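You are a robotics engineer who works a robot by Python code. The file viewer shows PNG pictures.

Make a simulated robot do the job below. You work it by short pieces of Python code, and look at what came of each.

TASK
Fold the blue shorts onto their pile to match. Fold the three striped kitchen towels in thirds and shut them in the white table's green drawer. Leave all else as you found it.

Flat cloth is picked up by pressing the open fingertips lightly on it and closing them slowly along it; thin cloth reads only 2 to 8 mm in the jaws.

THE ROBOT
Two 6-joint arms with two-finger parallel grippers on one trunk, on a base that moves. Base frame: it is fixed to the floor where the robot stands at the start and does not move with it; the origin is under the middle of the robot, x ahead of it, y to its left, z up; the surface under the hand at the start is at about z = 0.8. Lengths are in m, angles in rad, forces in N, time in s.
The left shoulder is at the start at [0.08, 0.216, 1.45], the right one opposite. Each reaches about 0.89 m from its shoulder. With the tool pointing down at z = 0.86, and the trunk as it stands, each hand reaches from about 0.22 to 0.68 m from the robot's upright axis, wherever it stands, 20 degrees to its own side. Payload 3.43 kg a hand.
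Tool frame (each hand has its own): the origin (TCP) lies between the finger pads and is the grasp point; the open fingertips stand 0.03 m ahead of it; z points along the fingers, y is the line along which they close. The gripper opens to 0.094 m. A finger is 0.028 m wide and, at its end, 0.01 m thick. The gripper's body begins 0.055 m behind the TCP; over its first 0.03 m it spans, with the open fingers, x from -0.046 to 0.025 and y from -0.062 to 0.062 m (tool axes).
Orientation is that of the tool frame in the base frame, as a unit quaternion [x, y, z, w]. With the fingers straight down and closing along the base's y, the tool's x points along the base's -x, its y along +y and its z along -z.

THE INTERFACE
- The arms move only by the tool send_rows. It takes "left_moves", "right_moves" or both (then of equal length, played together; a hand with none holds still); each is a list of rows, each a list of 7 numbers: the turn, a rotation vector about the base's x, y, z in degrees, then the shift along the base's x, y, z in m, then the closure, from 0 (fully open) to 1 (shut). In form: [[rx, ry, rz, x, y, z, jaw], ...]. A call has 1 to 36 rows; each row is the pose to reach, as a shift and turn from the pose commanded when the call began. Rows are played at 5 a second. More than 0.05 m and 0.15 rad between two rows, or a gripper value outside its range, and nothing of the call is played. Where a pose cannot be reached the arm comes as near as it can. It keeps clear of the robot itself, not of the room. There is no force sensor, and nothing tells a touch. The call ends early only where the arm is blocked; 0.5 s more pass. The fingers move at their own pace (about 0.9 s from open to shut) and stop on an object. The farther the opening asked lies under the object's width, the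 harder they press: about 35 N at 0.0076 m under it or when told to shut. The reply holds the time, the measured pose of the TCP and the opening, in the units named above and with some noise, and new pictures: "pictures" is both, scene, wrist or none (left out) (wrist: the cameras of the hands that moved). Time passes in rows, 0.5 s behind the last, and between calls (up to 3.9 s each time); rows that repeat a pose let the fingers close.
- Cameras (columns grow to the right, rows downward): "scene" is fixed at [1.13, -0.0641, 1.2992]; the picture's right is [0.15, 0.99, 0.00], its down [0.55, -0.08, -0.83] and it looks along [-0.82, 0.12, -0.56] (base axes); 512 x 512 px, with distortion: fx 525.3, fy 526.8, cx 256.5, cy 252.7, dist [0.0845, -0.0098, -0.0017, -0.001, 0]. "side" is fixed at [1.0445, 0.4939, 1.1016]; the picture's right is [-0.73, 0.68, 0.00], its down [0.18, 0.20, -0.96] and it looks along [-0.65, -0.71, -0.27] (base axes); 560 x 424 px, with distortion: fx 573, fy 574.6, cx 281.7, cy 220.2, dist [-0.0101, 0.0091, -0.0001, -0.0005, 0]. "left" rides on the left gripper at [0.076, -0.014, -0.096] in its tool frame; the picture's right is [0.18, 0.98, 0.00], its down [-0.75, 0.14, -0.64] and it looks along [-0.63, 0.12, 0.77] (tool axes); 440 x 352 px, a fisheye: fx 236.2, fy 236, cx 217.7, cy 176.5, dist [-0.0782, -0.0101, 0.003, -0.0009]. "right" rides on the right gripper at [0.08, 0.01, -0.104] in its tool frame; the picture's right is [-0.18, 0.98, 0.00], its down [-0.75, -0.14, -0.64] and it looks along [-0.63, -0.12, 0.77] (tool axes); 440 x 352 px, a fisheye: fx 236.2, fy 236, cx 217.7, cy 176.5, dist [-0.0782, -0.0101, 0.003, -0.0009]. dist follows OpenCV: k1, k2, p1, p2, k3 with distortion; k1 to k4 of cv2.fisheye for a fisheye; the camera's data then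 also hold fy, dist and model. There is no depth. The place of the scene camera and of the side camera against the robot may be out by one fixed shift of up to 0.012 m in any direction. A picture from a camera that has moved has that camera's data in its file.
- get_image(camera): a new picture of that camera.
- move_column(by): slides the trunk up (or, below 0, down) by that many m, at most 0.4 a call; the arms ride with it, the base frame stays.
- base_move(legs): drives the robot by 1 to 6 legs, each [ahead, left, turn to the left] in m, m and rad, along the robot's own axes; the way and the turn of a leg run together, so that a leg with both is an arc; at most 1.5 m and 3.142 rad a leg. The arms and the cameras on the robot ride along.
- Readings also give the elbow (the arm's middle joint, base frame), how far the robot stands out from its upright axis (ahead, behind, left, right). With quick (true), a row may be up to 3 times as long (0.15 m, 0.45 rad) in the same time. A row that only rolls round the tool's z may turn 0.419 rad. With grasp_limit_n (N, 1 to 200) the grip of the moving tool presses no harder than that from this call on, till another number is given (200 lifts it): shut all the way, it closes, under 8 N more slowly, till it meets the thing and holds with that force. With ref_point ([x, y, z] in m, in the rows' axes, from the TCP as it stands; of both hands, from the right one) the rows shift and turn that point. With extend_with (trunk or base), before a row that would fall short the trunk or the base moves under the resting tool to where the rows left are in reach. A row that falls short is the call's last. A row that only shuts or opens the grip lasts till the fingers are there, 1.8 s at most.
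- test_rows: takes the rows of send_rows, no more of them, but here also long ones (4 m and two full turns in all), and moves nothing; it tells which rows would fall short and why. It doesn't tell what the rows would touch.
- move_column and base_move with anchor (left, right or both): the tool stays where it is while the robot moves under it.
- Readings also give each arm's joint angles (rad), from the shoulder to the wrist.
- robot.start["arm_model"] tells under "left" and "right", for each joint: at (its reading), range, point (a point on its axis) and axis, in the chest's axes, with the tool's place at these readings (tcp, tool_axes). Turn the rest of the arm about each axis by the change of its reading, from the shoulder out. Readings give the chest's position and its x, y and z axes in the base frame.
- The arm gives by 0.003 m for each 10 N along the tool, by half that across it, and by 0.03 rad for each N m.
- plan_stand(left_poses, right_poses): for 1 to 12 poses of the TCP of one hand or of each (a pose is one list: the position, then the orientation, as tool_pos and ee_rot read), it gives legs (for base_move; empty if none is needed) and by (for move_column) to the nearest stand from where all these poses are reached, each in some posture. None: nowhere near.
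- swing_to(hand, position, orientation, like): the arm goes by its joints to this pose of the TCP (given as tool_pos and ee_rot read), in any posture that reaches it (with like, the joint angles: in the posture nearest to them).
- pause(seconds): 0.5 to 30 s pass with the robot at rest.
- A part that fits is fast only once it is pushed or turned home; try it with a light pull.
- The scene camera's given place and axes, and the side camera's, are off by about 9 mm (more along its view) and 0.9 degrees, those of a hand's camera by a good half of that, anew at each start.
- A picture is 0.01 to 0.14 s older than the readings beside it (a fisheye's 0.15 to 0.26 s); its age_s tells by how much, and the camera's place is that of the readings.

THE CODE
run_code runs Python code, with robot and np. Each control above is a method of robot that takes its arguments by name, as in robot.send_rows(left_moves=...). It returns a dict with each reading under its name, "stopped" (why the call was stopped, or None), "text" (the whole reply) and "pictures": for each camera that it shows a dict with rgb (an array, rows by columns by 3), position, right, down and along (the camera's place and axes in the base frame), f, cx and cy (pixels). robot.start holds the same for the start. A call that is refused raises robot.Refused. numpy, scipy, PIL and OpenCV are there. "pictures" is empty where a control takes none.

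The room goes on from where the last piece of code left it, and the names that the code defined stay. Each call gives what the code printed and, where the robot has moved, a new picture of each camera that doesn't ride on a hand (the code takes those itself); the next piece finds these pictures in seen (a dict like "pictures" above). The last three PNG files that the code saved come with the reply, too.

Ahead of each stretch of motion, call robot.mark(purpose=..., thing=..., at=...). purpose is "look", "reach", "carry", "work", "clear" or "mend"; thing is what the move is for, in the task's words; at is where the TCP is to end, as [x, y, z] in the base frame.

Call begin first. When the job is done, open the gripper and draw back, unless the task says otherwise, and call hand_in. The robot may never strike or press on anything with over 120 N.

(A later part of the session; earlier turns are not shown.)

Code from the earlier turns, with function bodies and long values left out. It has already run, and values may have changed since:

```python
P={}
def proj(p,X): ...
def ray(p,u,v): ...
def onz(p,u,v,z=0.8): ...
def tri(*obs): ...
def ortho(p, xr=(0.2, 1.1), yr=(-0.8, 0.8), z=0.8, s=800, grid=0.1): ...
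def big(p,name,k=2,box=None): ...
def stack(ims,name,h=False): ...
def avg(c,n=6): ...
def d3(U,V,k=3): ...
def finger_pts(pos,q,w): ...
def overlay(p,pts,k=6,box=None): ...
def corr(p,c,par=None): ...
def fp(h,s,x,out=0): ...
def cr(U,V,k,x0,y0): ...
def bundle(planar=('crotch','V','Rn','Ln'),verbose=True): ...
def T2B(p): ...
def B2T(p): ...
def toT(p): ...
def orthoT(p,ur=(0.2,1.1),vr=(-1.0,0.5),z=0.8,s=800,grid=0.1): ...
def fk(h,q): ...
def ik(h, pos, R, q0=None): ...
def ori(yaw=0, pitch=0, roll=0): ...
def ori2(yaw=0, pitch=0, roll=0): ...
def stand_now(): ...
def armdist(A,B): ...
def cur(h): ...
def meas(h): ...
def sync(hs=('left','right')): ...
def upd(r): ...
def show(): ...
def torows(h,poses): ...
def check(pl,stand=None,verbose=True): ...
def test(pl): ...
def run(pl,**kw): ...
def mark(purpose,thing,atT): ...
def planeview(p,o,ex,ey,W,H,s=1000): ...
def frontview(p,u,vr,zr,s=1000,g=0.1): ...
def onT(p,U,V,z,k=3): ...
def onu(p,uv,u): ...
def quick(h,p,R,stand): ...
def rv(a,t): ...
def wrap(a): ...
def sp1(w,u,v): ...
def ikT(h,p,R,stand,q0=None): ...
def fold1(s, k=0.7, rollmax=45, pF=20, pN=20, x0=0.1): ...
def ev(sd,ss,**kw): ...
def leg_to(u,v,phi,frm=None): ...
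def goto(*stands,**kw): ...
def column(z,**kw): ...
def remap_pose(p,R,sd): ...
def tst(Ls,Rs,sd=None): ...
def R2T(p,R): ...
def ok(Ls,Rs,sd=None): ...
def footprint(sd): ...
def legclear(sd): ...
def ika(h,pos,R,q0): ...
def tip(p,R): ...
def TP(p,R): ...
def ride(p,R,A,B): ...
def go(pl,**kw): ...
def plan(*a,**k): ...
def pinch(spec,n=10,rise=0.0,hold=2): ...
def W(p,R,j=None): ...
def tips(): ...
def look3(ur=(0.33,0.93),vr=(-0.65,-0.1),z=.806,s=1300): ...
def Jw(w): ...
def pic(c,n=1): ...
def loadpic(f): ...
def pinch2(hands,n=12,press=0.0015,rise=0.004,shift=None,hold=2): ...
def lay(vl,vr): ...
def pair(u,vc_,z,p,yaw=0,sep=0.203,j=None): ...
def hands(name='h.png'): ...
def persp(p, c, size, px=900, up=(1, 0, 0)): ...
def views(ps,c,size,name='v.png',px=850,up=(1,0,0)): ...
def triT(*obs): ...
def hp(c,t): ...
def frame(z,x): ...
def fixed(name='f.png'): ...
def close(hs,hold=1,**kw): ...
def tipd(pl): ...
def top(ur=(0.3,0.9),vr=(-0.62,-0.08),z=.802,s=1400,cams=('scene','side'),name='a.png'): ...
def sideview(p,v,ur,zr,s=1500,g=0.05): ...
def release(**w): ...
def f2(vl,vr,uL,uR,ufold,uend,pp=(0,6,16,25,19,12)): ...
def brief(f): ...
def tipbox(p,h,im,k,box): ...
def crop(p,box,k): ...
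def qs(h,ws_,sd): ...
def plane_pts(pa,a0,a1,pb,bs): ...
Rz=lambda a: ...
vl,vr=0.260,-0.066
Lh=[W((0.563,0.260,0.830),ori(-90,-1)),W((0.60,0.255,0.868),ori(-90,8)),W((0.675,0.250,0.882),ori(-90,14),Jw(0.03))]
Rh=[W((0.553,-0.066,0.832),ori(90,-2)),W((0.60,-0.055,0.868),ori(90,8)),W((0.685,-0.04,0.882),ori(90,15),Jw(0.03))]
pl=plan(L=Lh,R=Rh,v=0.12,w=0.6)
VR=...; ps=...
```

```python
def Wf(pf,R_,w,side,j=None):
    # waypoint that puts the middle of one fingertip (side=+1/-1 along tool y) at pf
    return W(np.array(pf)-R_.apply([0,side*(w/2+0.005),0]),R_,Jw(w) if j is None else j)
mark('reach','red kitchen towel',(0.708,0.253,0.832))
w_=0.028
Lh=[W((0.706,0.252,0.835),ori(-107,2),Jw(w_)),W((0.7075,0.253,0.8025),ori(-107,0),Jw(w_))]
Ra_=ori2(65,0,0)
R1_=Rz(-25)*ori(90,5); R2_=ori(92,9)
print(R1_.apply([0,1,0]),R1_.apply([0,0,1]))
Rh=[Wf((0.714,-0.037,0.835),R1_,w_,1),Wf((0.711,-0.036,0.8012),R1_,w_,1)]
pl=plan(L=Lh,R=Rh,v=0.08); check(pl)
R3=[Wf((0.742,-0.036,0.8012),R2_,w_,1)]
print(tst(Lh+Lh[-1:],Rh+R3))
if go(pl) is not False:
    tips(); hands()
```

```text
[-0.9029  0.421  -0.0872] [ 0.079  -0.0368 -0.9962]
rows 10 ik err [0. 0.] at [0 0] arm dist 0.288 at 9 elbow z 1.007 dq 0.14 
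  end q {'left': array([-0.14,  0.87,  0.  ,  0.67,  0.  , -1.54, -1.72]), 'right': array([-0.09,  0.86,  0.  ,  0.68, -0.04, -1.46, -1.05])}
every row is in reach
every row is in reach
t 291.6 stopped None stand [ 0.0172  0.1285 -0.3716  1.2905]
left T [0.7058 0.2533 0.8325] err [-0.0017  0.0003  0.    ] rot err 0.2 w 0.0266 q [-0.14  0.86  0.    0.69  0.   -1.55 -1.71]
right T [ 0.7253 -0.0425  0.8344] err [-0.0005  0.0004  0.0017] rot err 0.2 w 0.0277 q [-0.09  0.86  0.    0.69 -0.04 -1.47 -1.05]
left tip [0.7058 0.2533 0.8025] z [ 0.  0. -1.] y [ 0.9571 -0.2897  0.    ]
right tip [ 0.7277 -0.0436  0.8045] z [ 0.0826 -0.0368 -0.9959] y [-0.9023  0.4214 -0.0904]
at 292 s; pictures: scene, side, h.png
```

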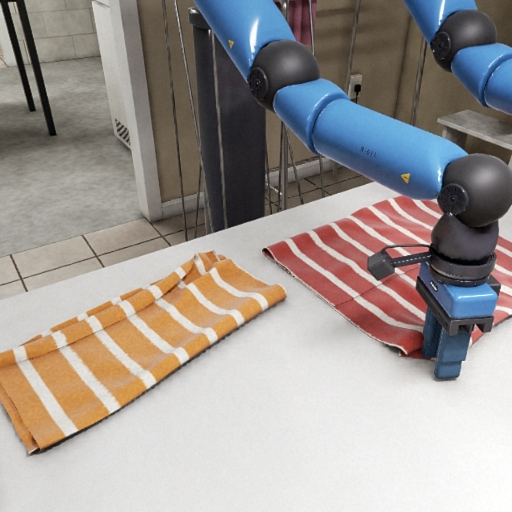

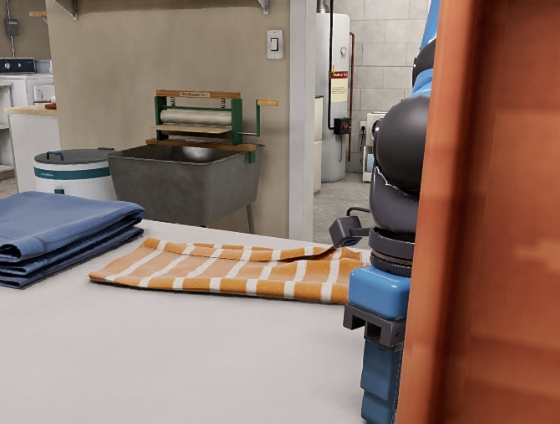

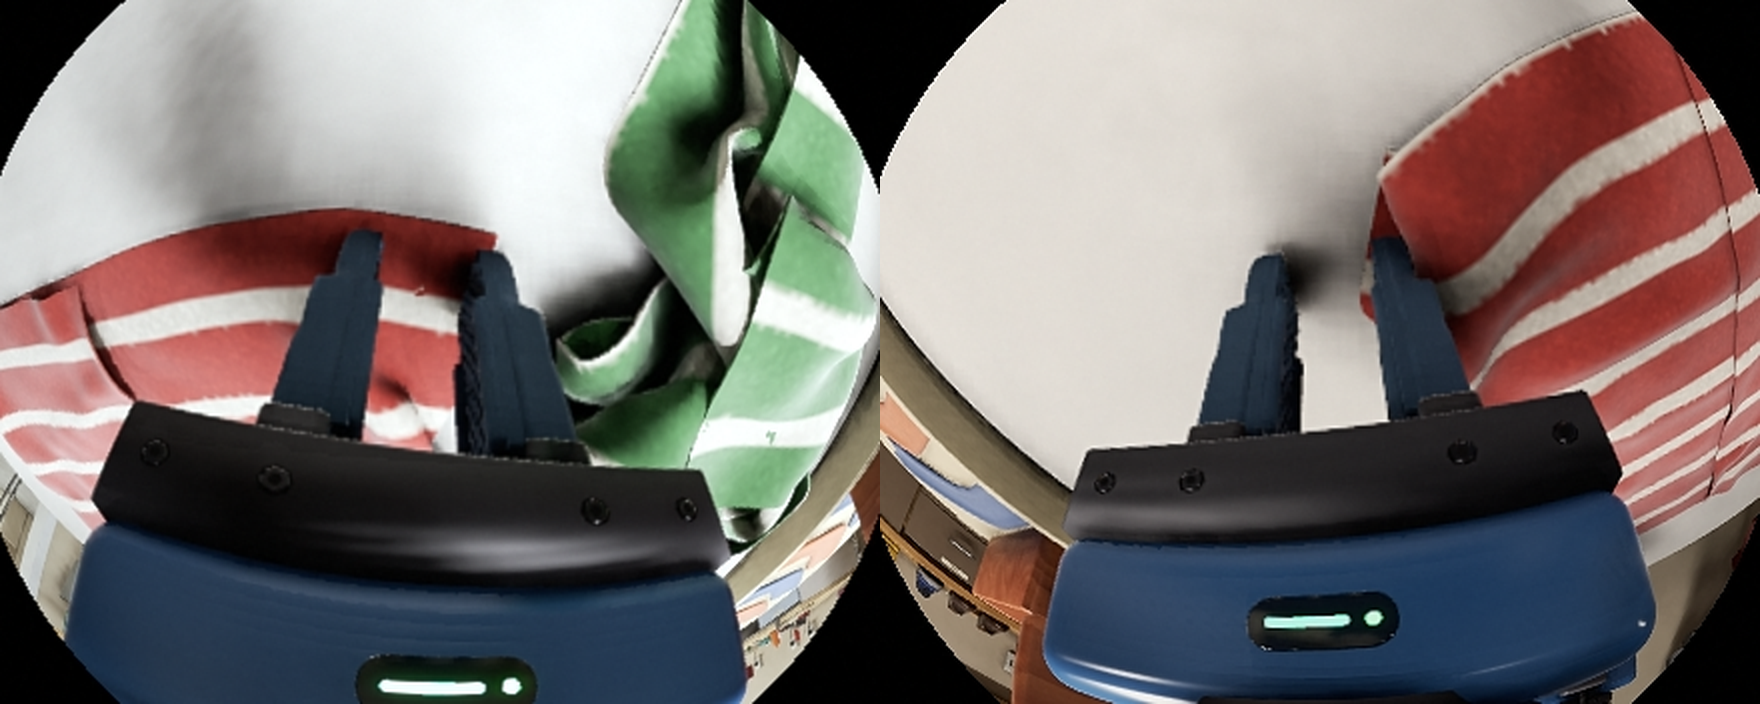

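```python
show()
mark('work','red kitchen towel',(0.756,-0.036,0.835))
R3=[Wf((0.741,-0.036,0.8016),R2_,w_,1)]
pl=plan(R=R3,v=0.04,w=0.4)
if go(pl) is not False:
    tips(); hands()
    ps=[pic('scene',3),P['left'],P['right']]
    stack([orthoT(ps[0],(0.62,0.80),(-0.11,0.07),0.802,4000,0.01),orthoT(ps[2],(0.62,0.80),(-0.11,0.07),0.802,4000,0.01)],'a.png',True)
```

```text
t 291.6 stopped None stand [ 0.0172  0.1285 -0.3716  1.2905]
left T [0.7058 0.2533 0.8325] err [-0.0017  0.0003  0.    ] rot err 0.2 w 0.0266 q [-0.14  0.86  0.    0.69  0.   -1.55 -1.71]
right T [ 0.7253 -0.0425  0.8344] err [-0.0005  0.0004  0.0017] rot err 0.2 w 0.0277 q [-0.09  0.86  0.    0.69 -0.04 -1.47 -1.05]
every row is in reach
t 293.7 stopped None stand [ 0.0172  0.1285 -0.257   1.2905]
left T [0.7061 0.2531 0.8326] err [-0.0014  0.0001  0.0001] rot err 0.2 w 0.0277 q [-0.14  0.86  0.    0.68  0.   -1.54 -1.71]
right T [ 0.754  -0.0349  0.8358] err [-0.0011  0.0004  0.0016] rot err 0.3 w 0.0277 q [-0.09  0.96  0.    0.48 -0.02 -1.29 -1.52]
left tip [0.7061 0.2531 0.8026] z [ 0.0027 -0.001  -1.    ] y [ 0.9571 -0.2897  0.0028]
right tip [ 0.7587 -0.035   0.8062] z [ 0.1559 -0.0021 -0.9878] y [-0.9873 -0.0302 -0.1558]
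at 294 s; pictures: scene, side, h.png, a.png
```

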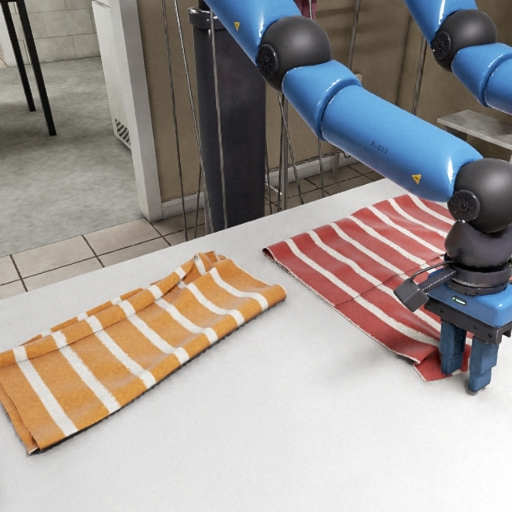

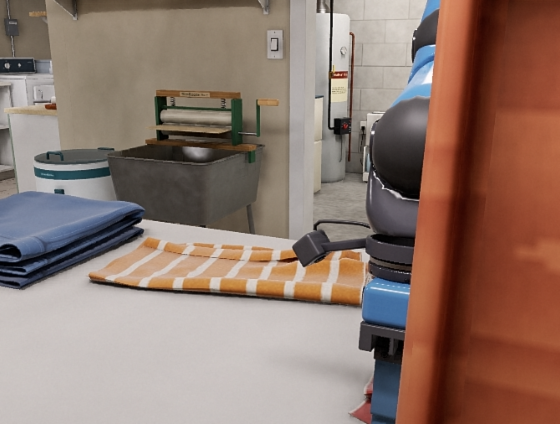

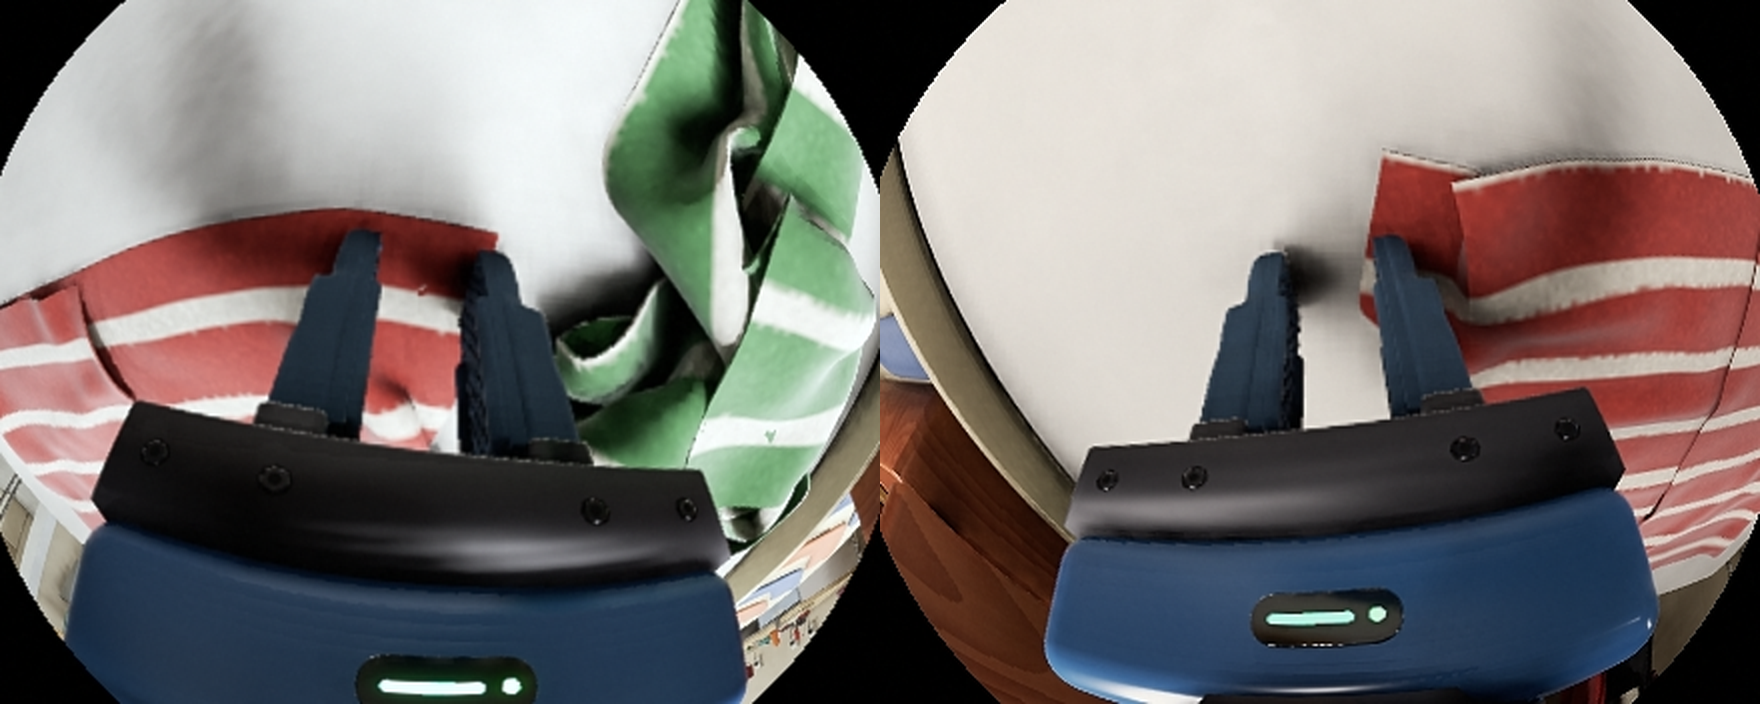

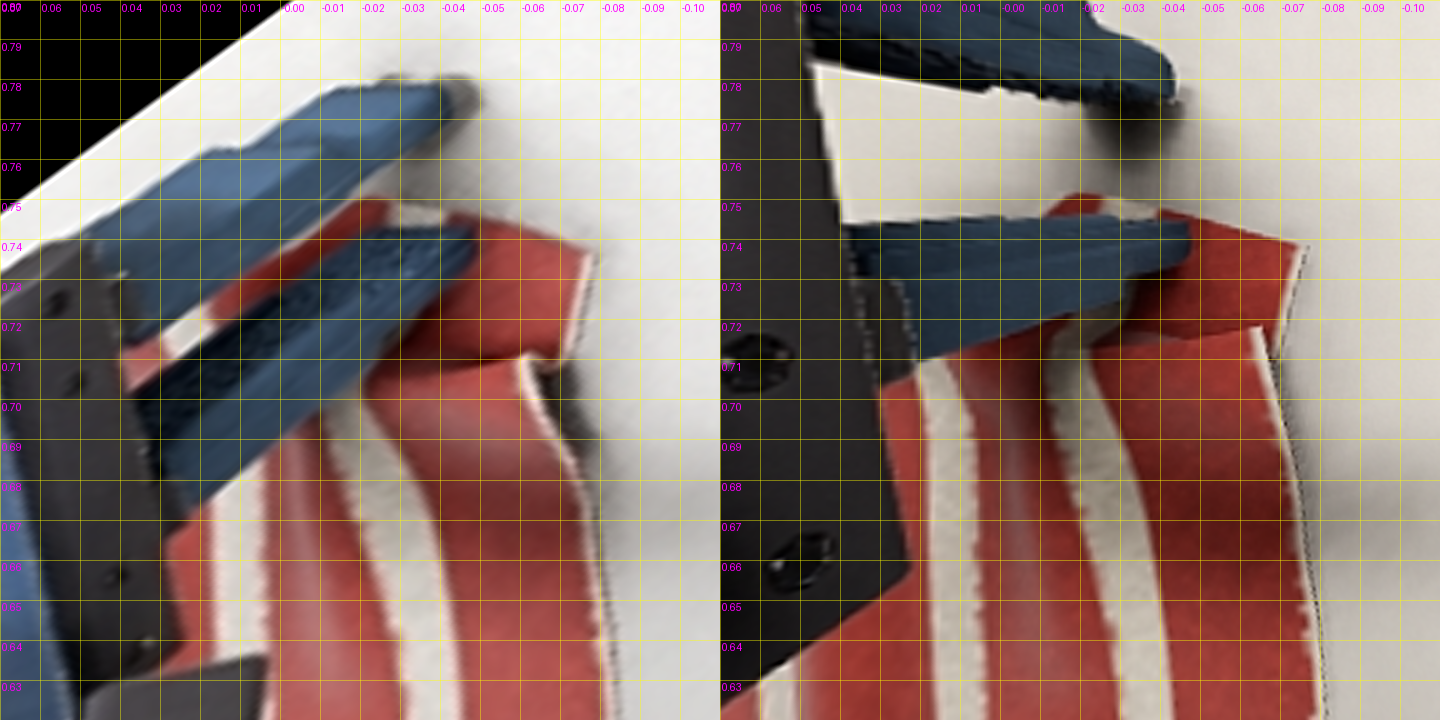

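```python
mark('reach','red kitchen towel',(0.732,-0.056,0.832))
R4=Rz(-14)*ori(90,1.5)
Rh=[W((0.752,-0.039,0.814),Rz(-4)*ori(90,7),Jw(0.024)),W((0.735,-0.055,0.813),R4,Jw(0.024)),W((0.7325,-0.056,0.8020),R4,Jw(0.024))]
pl=plan(R=Rh,v=0.05,w=0.4,smooth=0.1)
if go(pl) is not False:
    tips(); hands('h0.png')
    run(pinch2(['left','right'],n=8,press=0.0012,rise=0.004,hold=2)); tips()
    hands()
```

```text
every row is in reach
t 295.3 stopped None stand [ 0.0172  0.1285 -0.257   1.2905]
left T [0.7066 0.2532 0.8321] err [-0.0009  0.0002 -0.0004] rot err 0.2 w 0.0277 q [-0.14  0.86  0.    0.68  0.   -1.54 -1.71]
right T [ 0.7317 -0.0555  0.8331] err [-0.0001  0.0003  0.0011] rot err 0.5 w 0.0236 q [-0.06  0.98  0.    0.45 -0.01 -1.4  -1.28]
left tip [0.7066 0.2532 0.8021] z [ 0.  0. -1.] y [ 0.9571 -0.2897  0.    ]
right tip [ 0.7326 -0.0559  0.8031] z [ 0.0304 -0.0116 -0.9995] y [-0.9705  0.2389 -0.0323]
t 301.1 stopped None stand [ 0.0172  0.1285 -0.257   1.2904]
left T [0.7069 0.253  0.8344] err [-0.0006 -0.     -0.0009] rot err 0.4 w 0.0 q [-0.15  0.86  0.    0.69 -0.   -1.55 -1.71]
right T [ 0.7317 -0.0558  0.8349] err [-0.      0.      0.0001] rot err 0.3 w 0.0 q [-0.06  0.98  0.    0.46 -0.01 -1.41 -1.27]
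left tip [0.7068 0.2531 0.8044] z [-0.0017  0.0036 -1.    ] y [ 0.9579 -0.287  -0.0027]
right tip [ 0.7325 -0.0561  0.8049] z [ 0.0277 -0.0108 -0.9996] y [-0.9699  0.2417 -0.0295]
at 301 s; pictures: scene, side, h0.png, h.png
```

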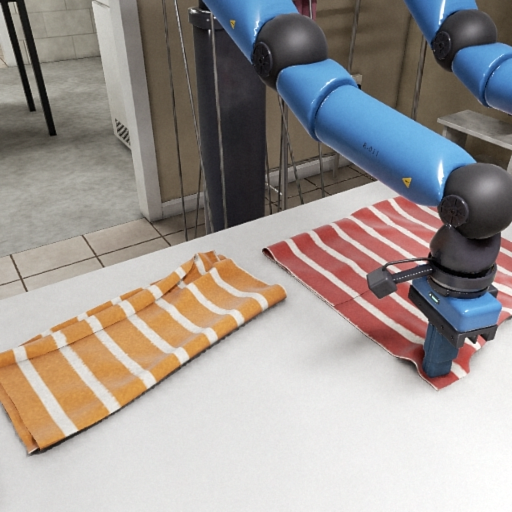

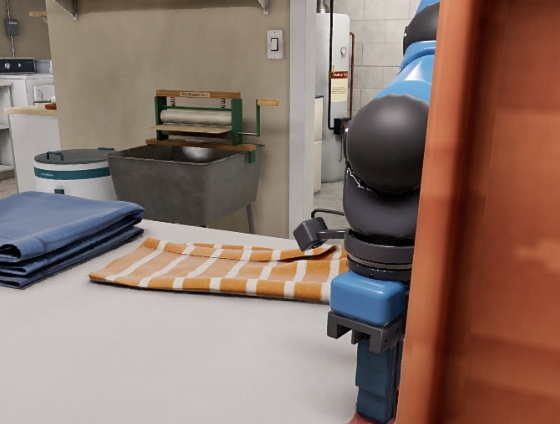

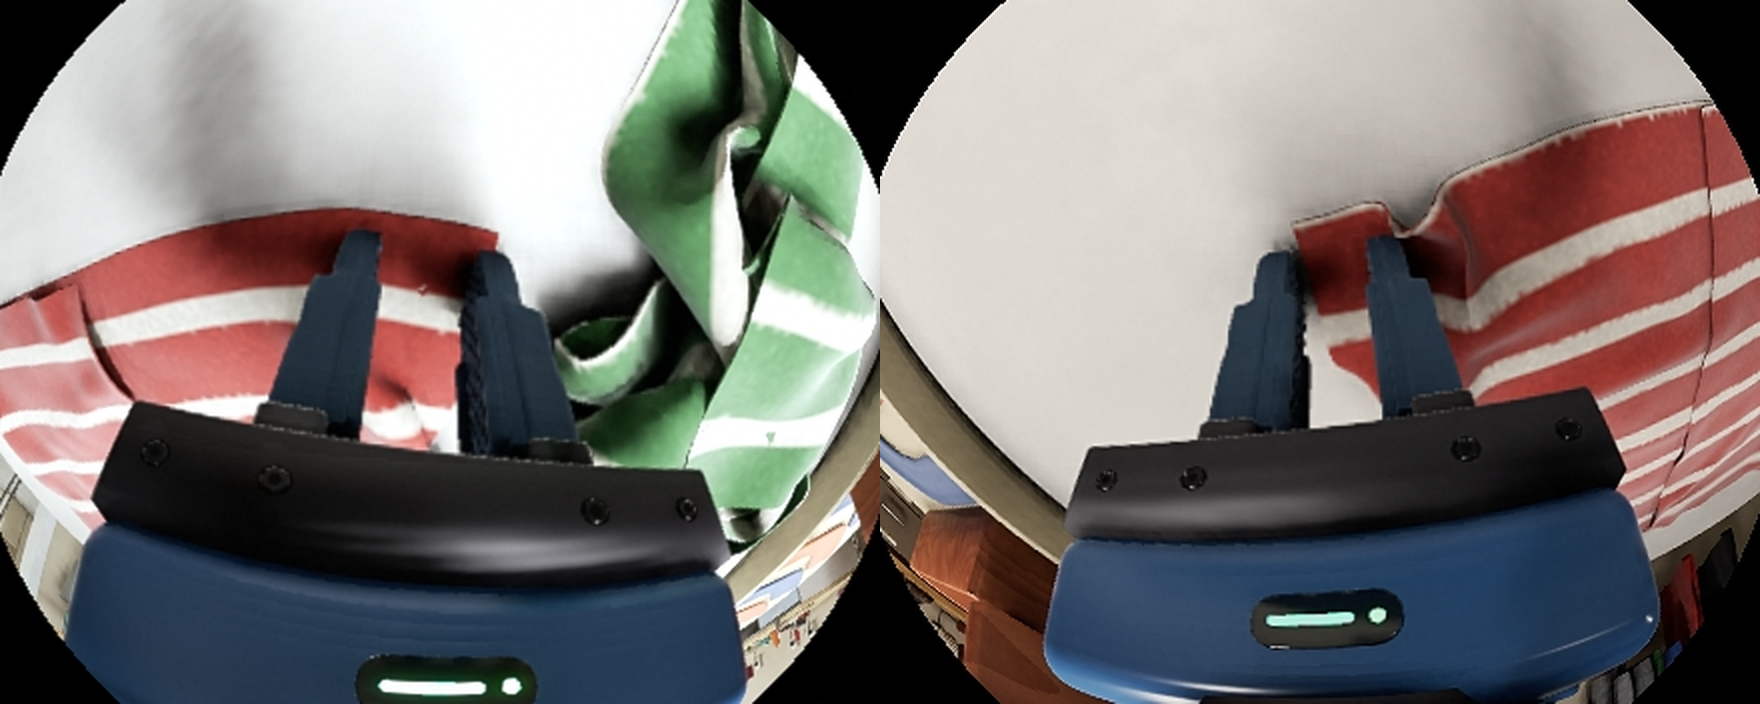

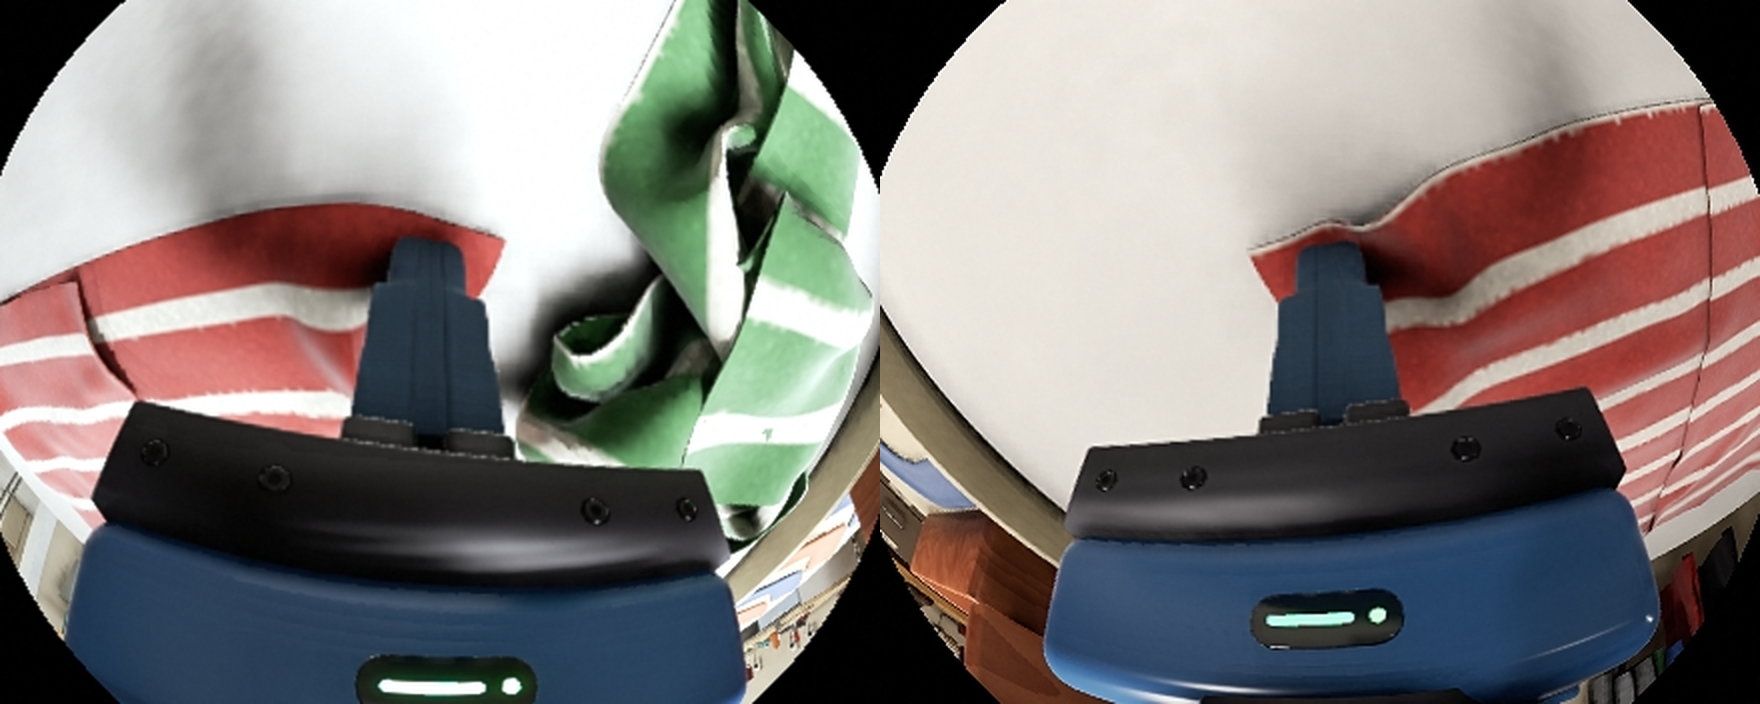

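```python
mark('mend','red kitchen towel',(0.733,-0.056,0.83))
RLa=ori(-107,0); RRa=Rz(-14)*ori(90,0); j=Jw(0.030)
pl={'left':[W((0.7078,0.2528,0.8085),RLa,1.0),W((0.7085,0.2526,0.810),RLa,j),W((0.7085,0.2526,0.810),RLa,j),W((0.7085,0.2526,0.810),RLa,j),W((0.7085,0.2526,0.805),RLa,j),W((0.7085,0.2526,0.800),RLa,j)],
    'right':[W((0.7325,-0.056,0.8085),RRa,1.0),W((0.733,-0.0555,0.810),RRa,j),W((0.733,-0.0555,0.810),RRa,j),W((0.733,-0.0555,0.810),RRa,j),W((0.733,-0.0555,0.805),RRa,j),W((0.733,-0.0555,0.8005),RRa,j)]}
if go(pl) is not False:
    tips(); hands('h0.png')
```

```text
every row is in reach
t 302.8 stopped None stand [ 0.0172  0.1285 -0.257   1.2895]
left T [0.7083 0.2527 0.8315] err [-0.0002  0.0001  0.0015] rot err 0.5 w 0.03 q [-0.15  0.88  0.    0.65 -0.   -1.53 -1.71]
right T [ 0.7302 -0.0555  0.8326] err [-0.0028  0.      0.0021] rot err 0.2 w 0.03 q [-0.05  1.1   0.    0.21 -0.   -1.3  -1.28]
left tip [0.7083 0.2529 0.8015] z [-0.0007  0.0063 -1.    ] y [ 0.9579 -0.287  -0.0025]
right tip [ 0.7302 -0.0556  0.8026] z [ 0.0018 -0.0036 -1.    ] y [-0.9703  0.2418 -0.0026]
at 303 s; pictures: scene, side, h0.png
```

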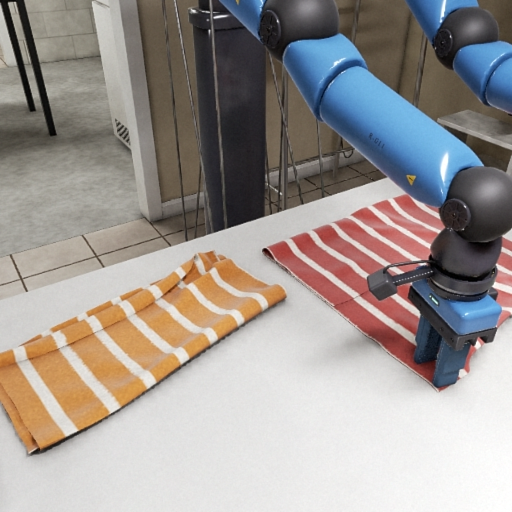

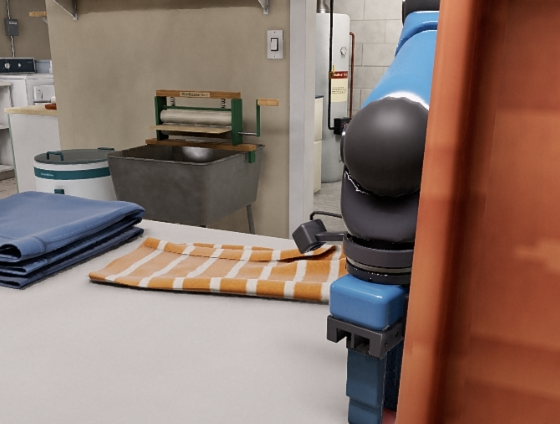

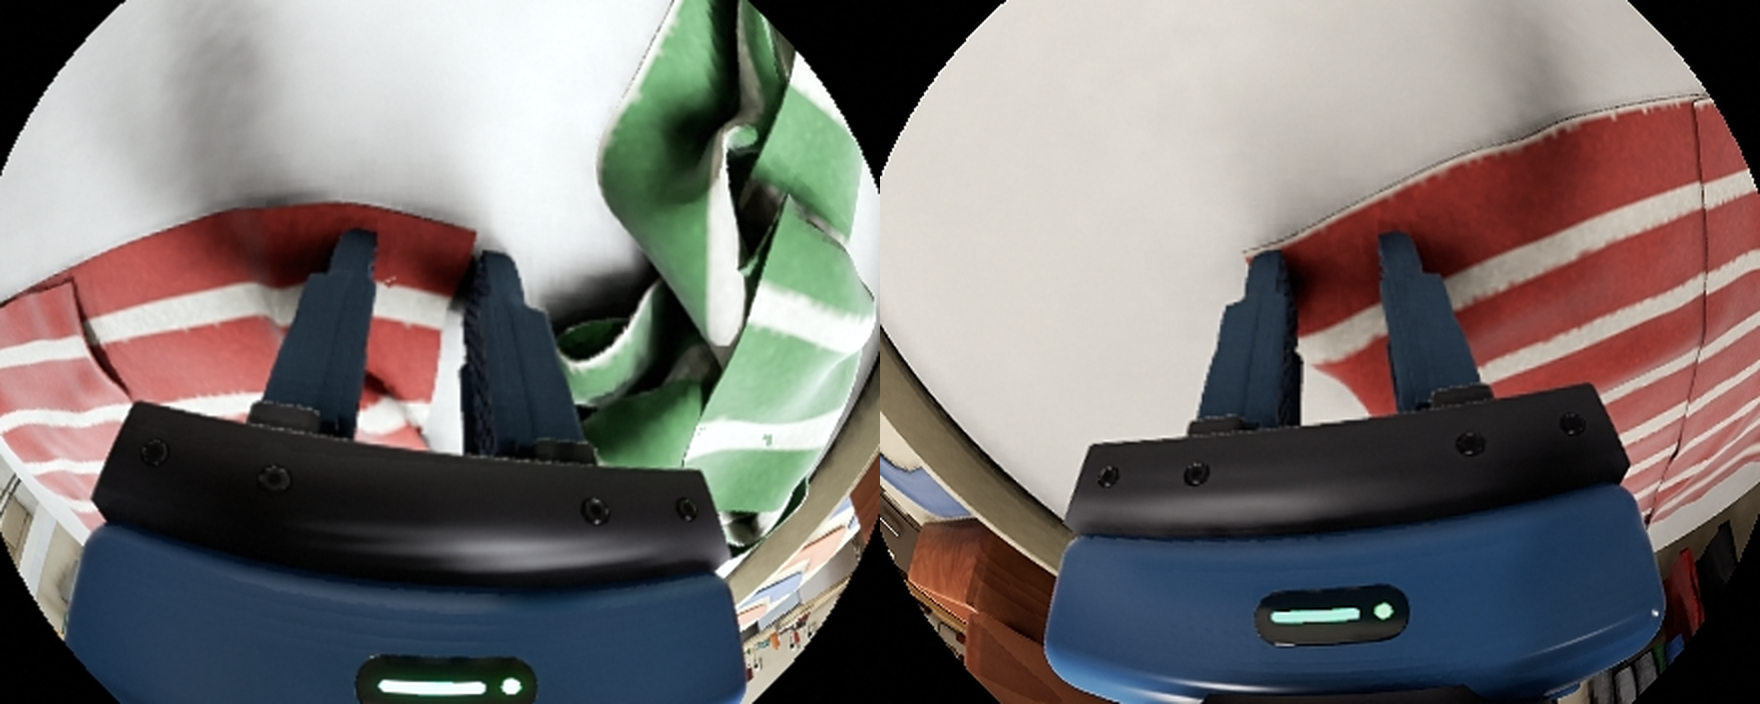

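```python
j=Jw(0.030)
pl={'left':[W((0.7085,0.2526,0.806),RLa,j),W((0.7025,0.2545,0.806),RLa,j),W((0.7025,0.2545,0.800),RLa,j)]}
if go(pl) is not False:
    run(pinch2(['left','right'],n=9,press=0.0007,rise=0.004,hold=2)); tips()
    hands()
```

```text
every row is in reach
t 303.7 stopped None stand [ 0.0172  0.1285 -0.257   1.2895]
left T [0.7018 0.2544 0.8316] err [-0.0007 -0.0001  0.0016] rot err 0.4 w 0.03 q [-0.14  0.84  0.    0.73 -0.   -1.57 -1.71]
right T [ 0.7302 -0.0554  0.8326] err [-0.0028  0.0001  0.0021] rot err 0.3 w 0.03 q [-0.05  1.1   0.    0.21 -0.   -1.3  -1.28]
t 312.7 stopped None stand [ 0.0172  0.1285 -0.257   1.2895]
left T [0.7018 0.2547 0.8325] err [-0.0007  0.0002 -0.0008] rot err 0.2 w 0.0 q [-0.14  0.83  0.    0.75  0.   -1.58 -1.72]
right T [ 0.7311 -0.0556  0.8332] err [-0.0019 -0.0001 -0.0006] rot err 0.2 w 0.0 q [-0.05  1.08  0.    0.25  0.   -1.33 -1.28]
left tip [0.7018 0.2547 0.8025] z [ 0.  0. -1.] y [ 0.9571 -0.2897  0.    ]
right tip [ 0.7311 -0.0555  0.8032] z [ 0.0009  0.0027 -1.    ] y [-0.9699  0.2433 -0.0002]
at 313 s; pictures: scene, side, h.png
```

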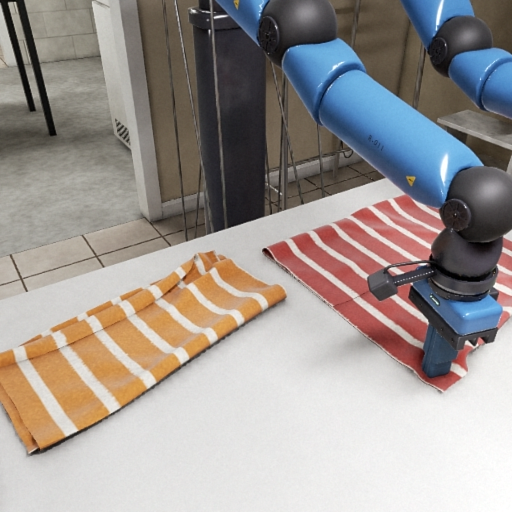

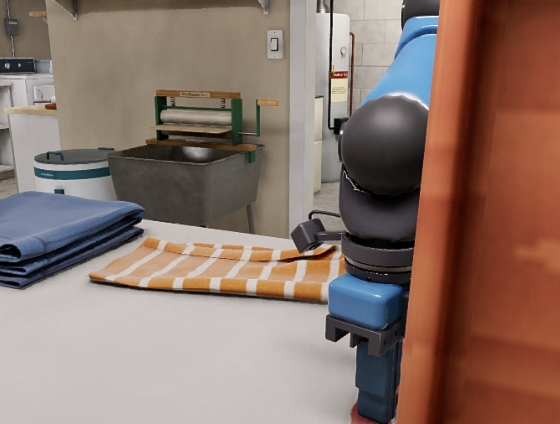

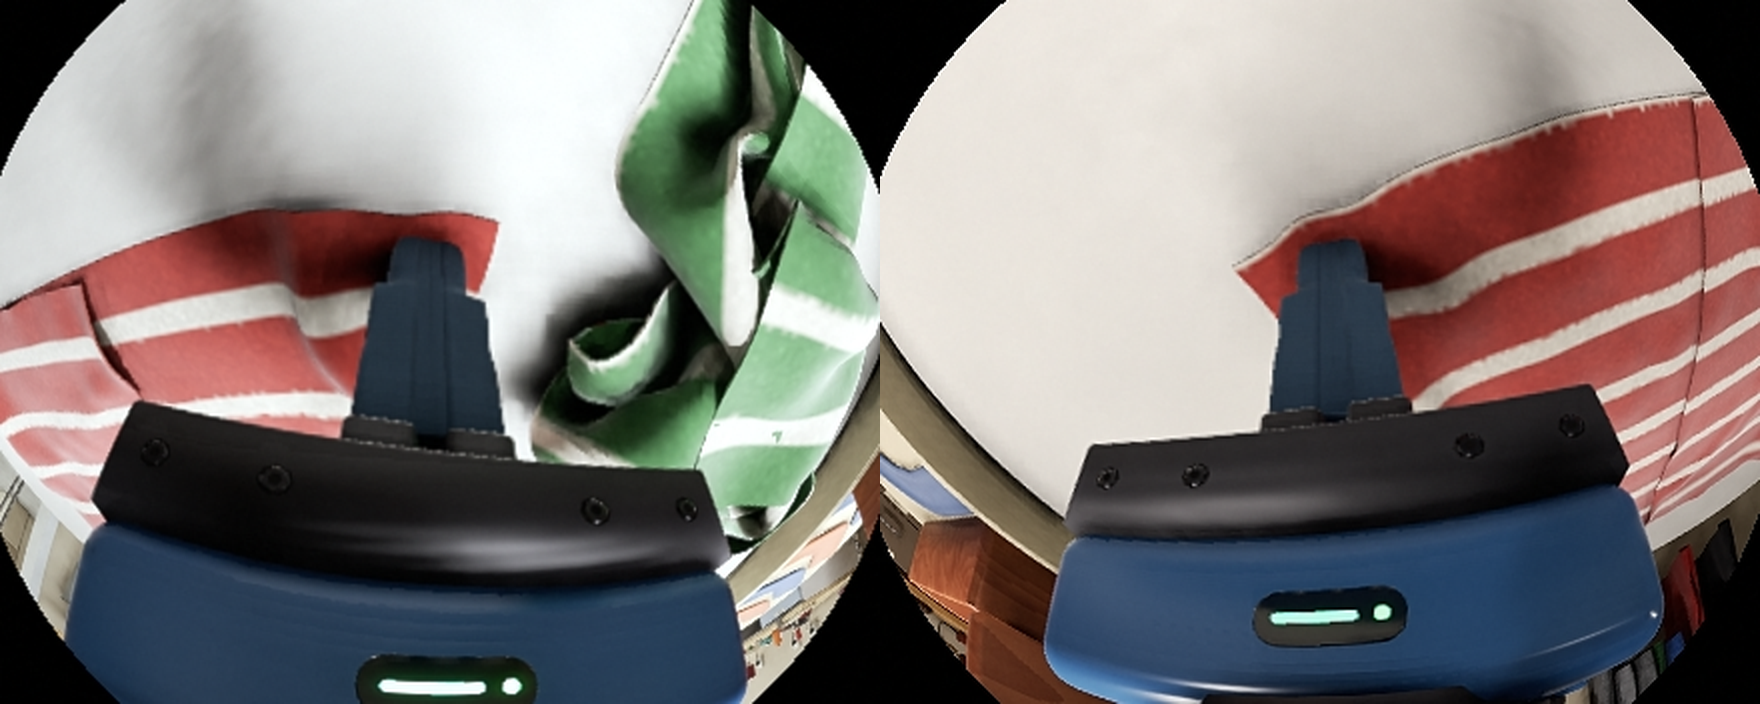

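```python
ps=[pic('left',2),pic('right',2)]
stack([orthoT(ps[0],(0.62,0.78),(0.16,0.32),0.802,4000,0.01),orthoT(ps[1],(0.62,0.78),(-0.11,0.05),0.802,4000,0.01)],'a.png',True)
j=Jw(0.048); RLa=ori(-102,0); RRa=Rz(-20)*ori(90,0)
pL=(0.694,0.255); pR=(0.724,-0.048)
pl={'left':[W((0.701,0.2546,0.808),RLa,1.0)]+[W((*pL,z),RLa,j) for z in (0.810,0.810,0.810,0.810,0.805,0.8006)],
    'right':[W((0.731,-0.055,0.808),RRa,1.0)]+[W((*pR,z),RRa,j) for z in (0.810,0.810,0.810,0.810,0.805,0.801)]}
if go(pl) is not False:
    tips(); hands('h0.png')
```

```text
every row is in reach
t 315.0 stopped None stand [ 0.0172  0.1285 -0.3716  1.2897]
left T [0.6927 0.2552 0.8319] err [-0.0013  0.0002  0.0013] rot err 0.3 w 0.0483 q [-0.14  0.79  0.    0.83  0.   -1.61 -1.62]
right T [ 0.7235 -0.0479  0.8325] err [-0.0005  0.0001  0.0015] rot err 0.4 w 0.0486 q [-0.07  0.96  0.    0.49  0.   -1.44 -1.16]
left tip [0.6928 0.2552 0.8019] z [ 0.0018  0.0009 -1.    ] y [ 0.9792 -0.2031  0.0015]
right tip [ 0.7237 -0.0478  0.8025] z [ 0.0063  0.0006 -1.    ] y [-0.9397  0.3421 -0.0057]
at 315 s; pictures: scene, side, a.png, h0.png
```

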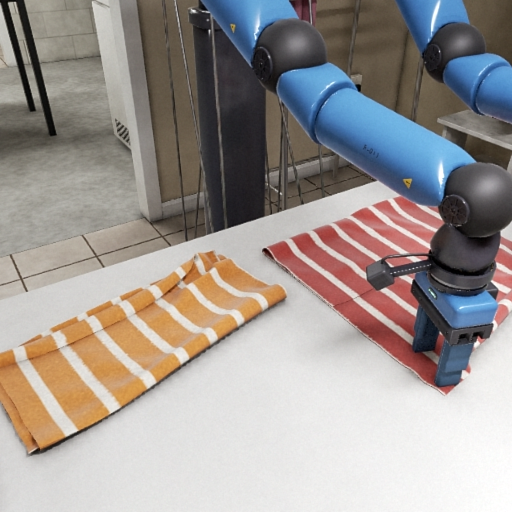

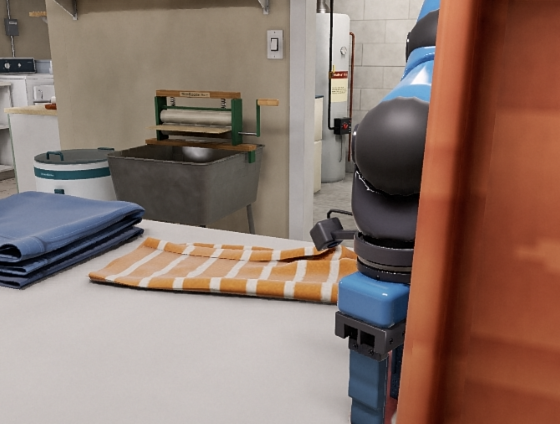

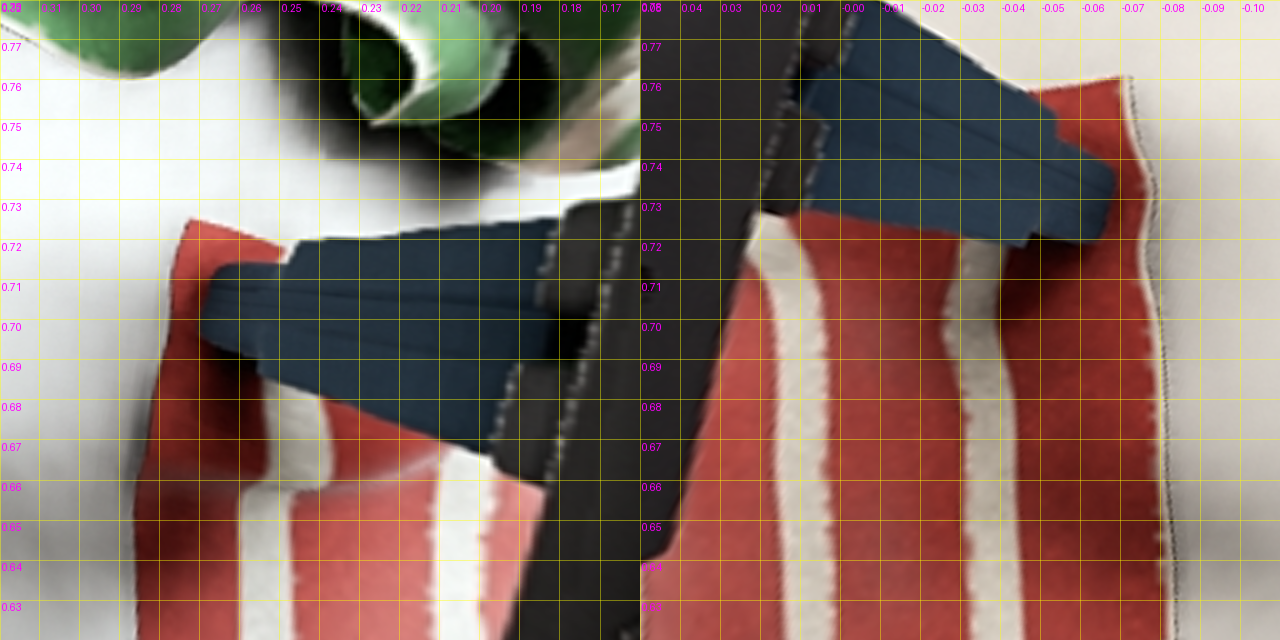

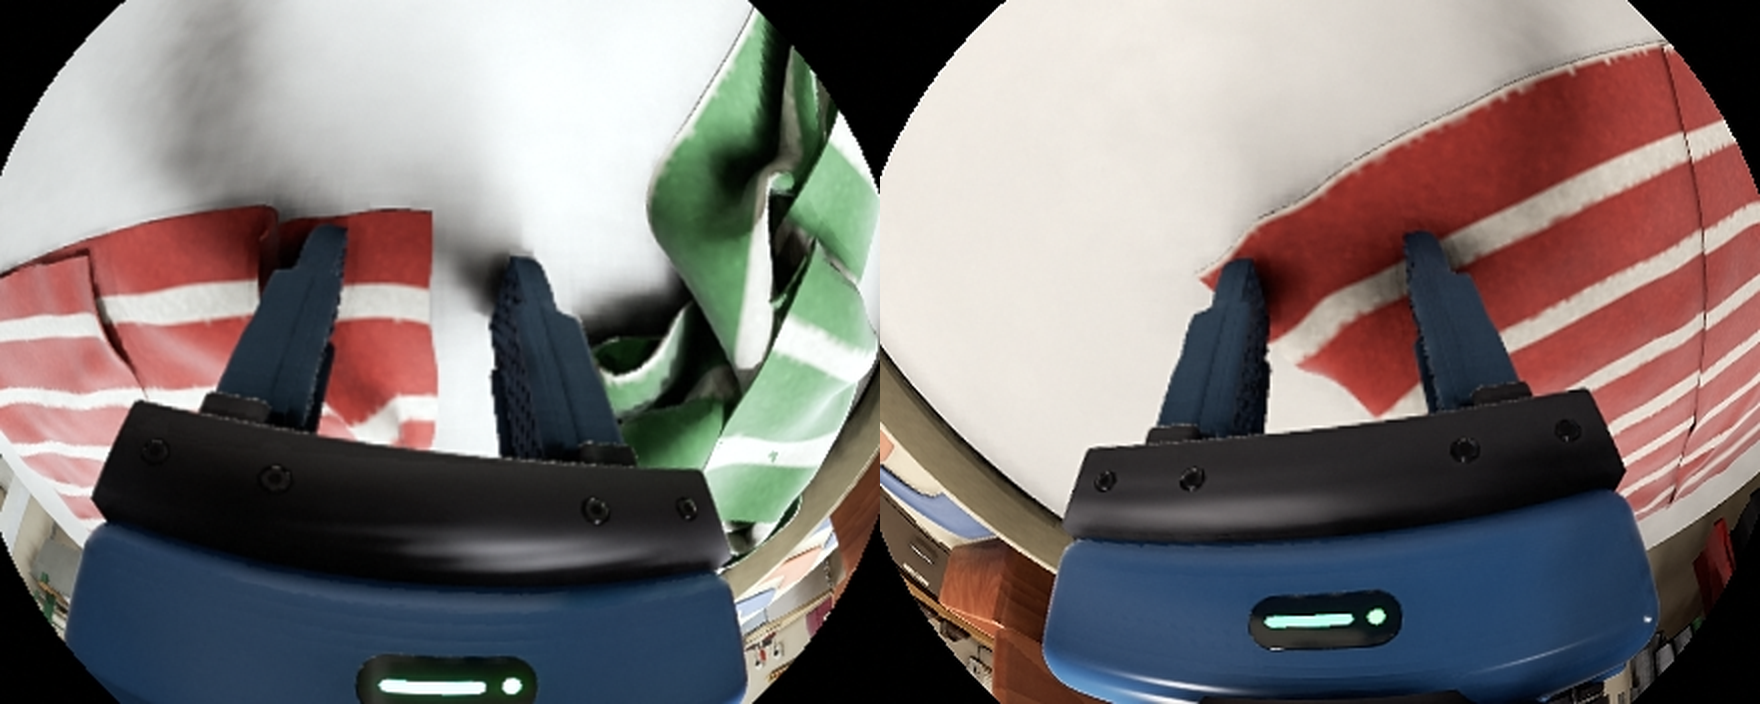

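```python
run(pinch2(['left','right'],n=11,press=0.0006,rise=0.004,hold=2)); tips()
hands()
```

```text
t 320.7 stopped None stand [ 0.0172  0.1285 -0.257   1.2896]
left T [0.693  0.2551 0.8333] err [-0.001   0.0001 -0.0007] rot err 0.2 w 0.0015 q [-0.14  0.78  0.    0.84  0.   -1.62 -1.63]
right T [ 0.7238 -0.048   0.834 ] err [-0.0002  0.     -0.0004] rot err 0.3 w 0.0023 q [-0.07  0.96  0.    0.5  -0.   -1.46 -1.16]
left tip [0.6931 0.255  0.8033] z [ 0.0027 -0.0008 -1.    ] y [ 0.9783 -0.2074  0.0028]
right tip [ 0.7238 -0.0481  0.804 ] z [-0.0002 -0.0045 -1.    ] y [-0.9392  0.3434 -0.0013]
at 321 s; pictures: scene, side, h.png
```

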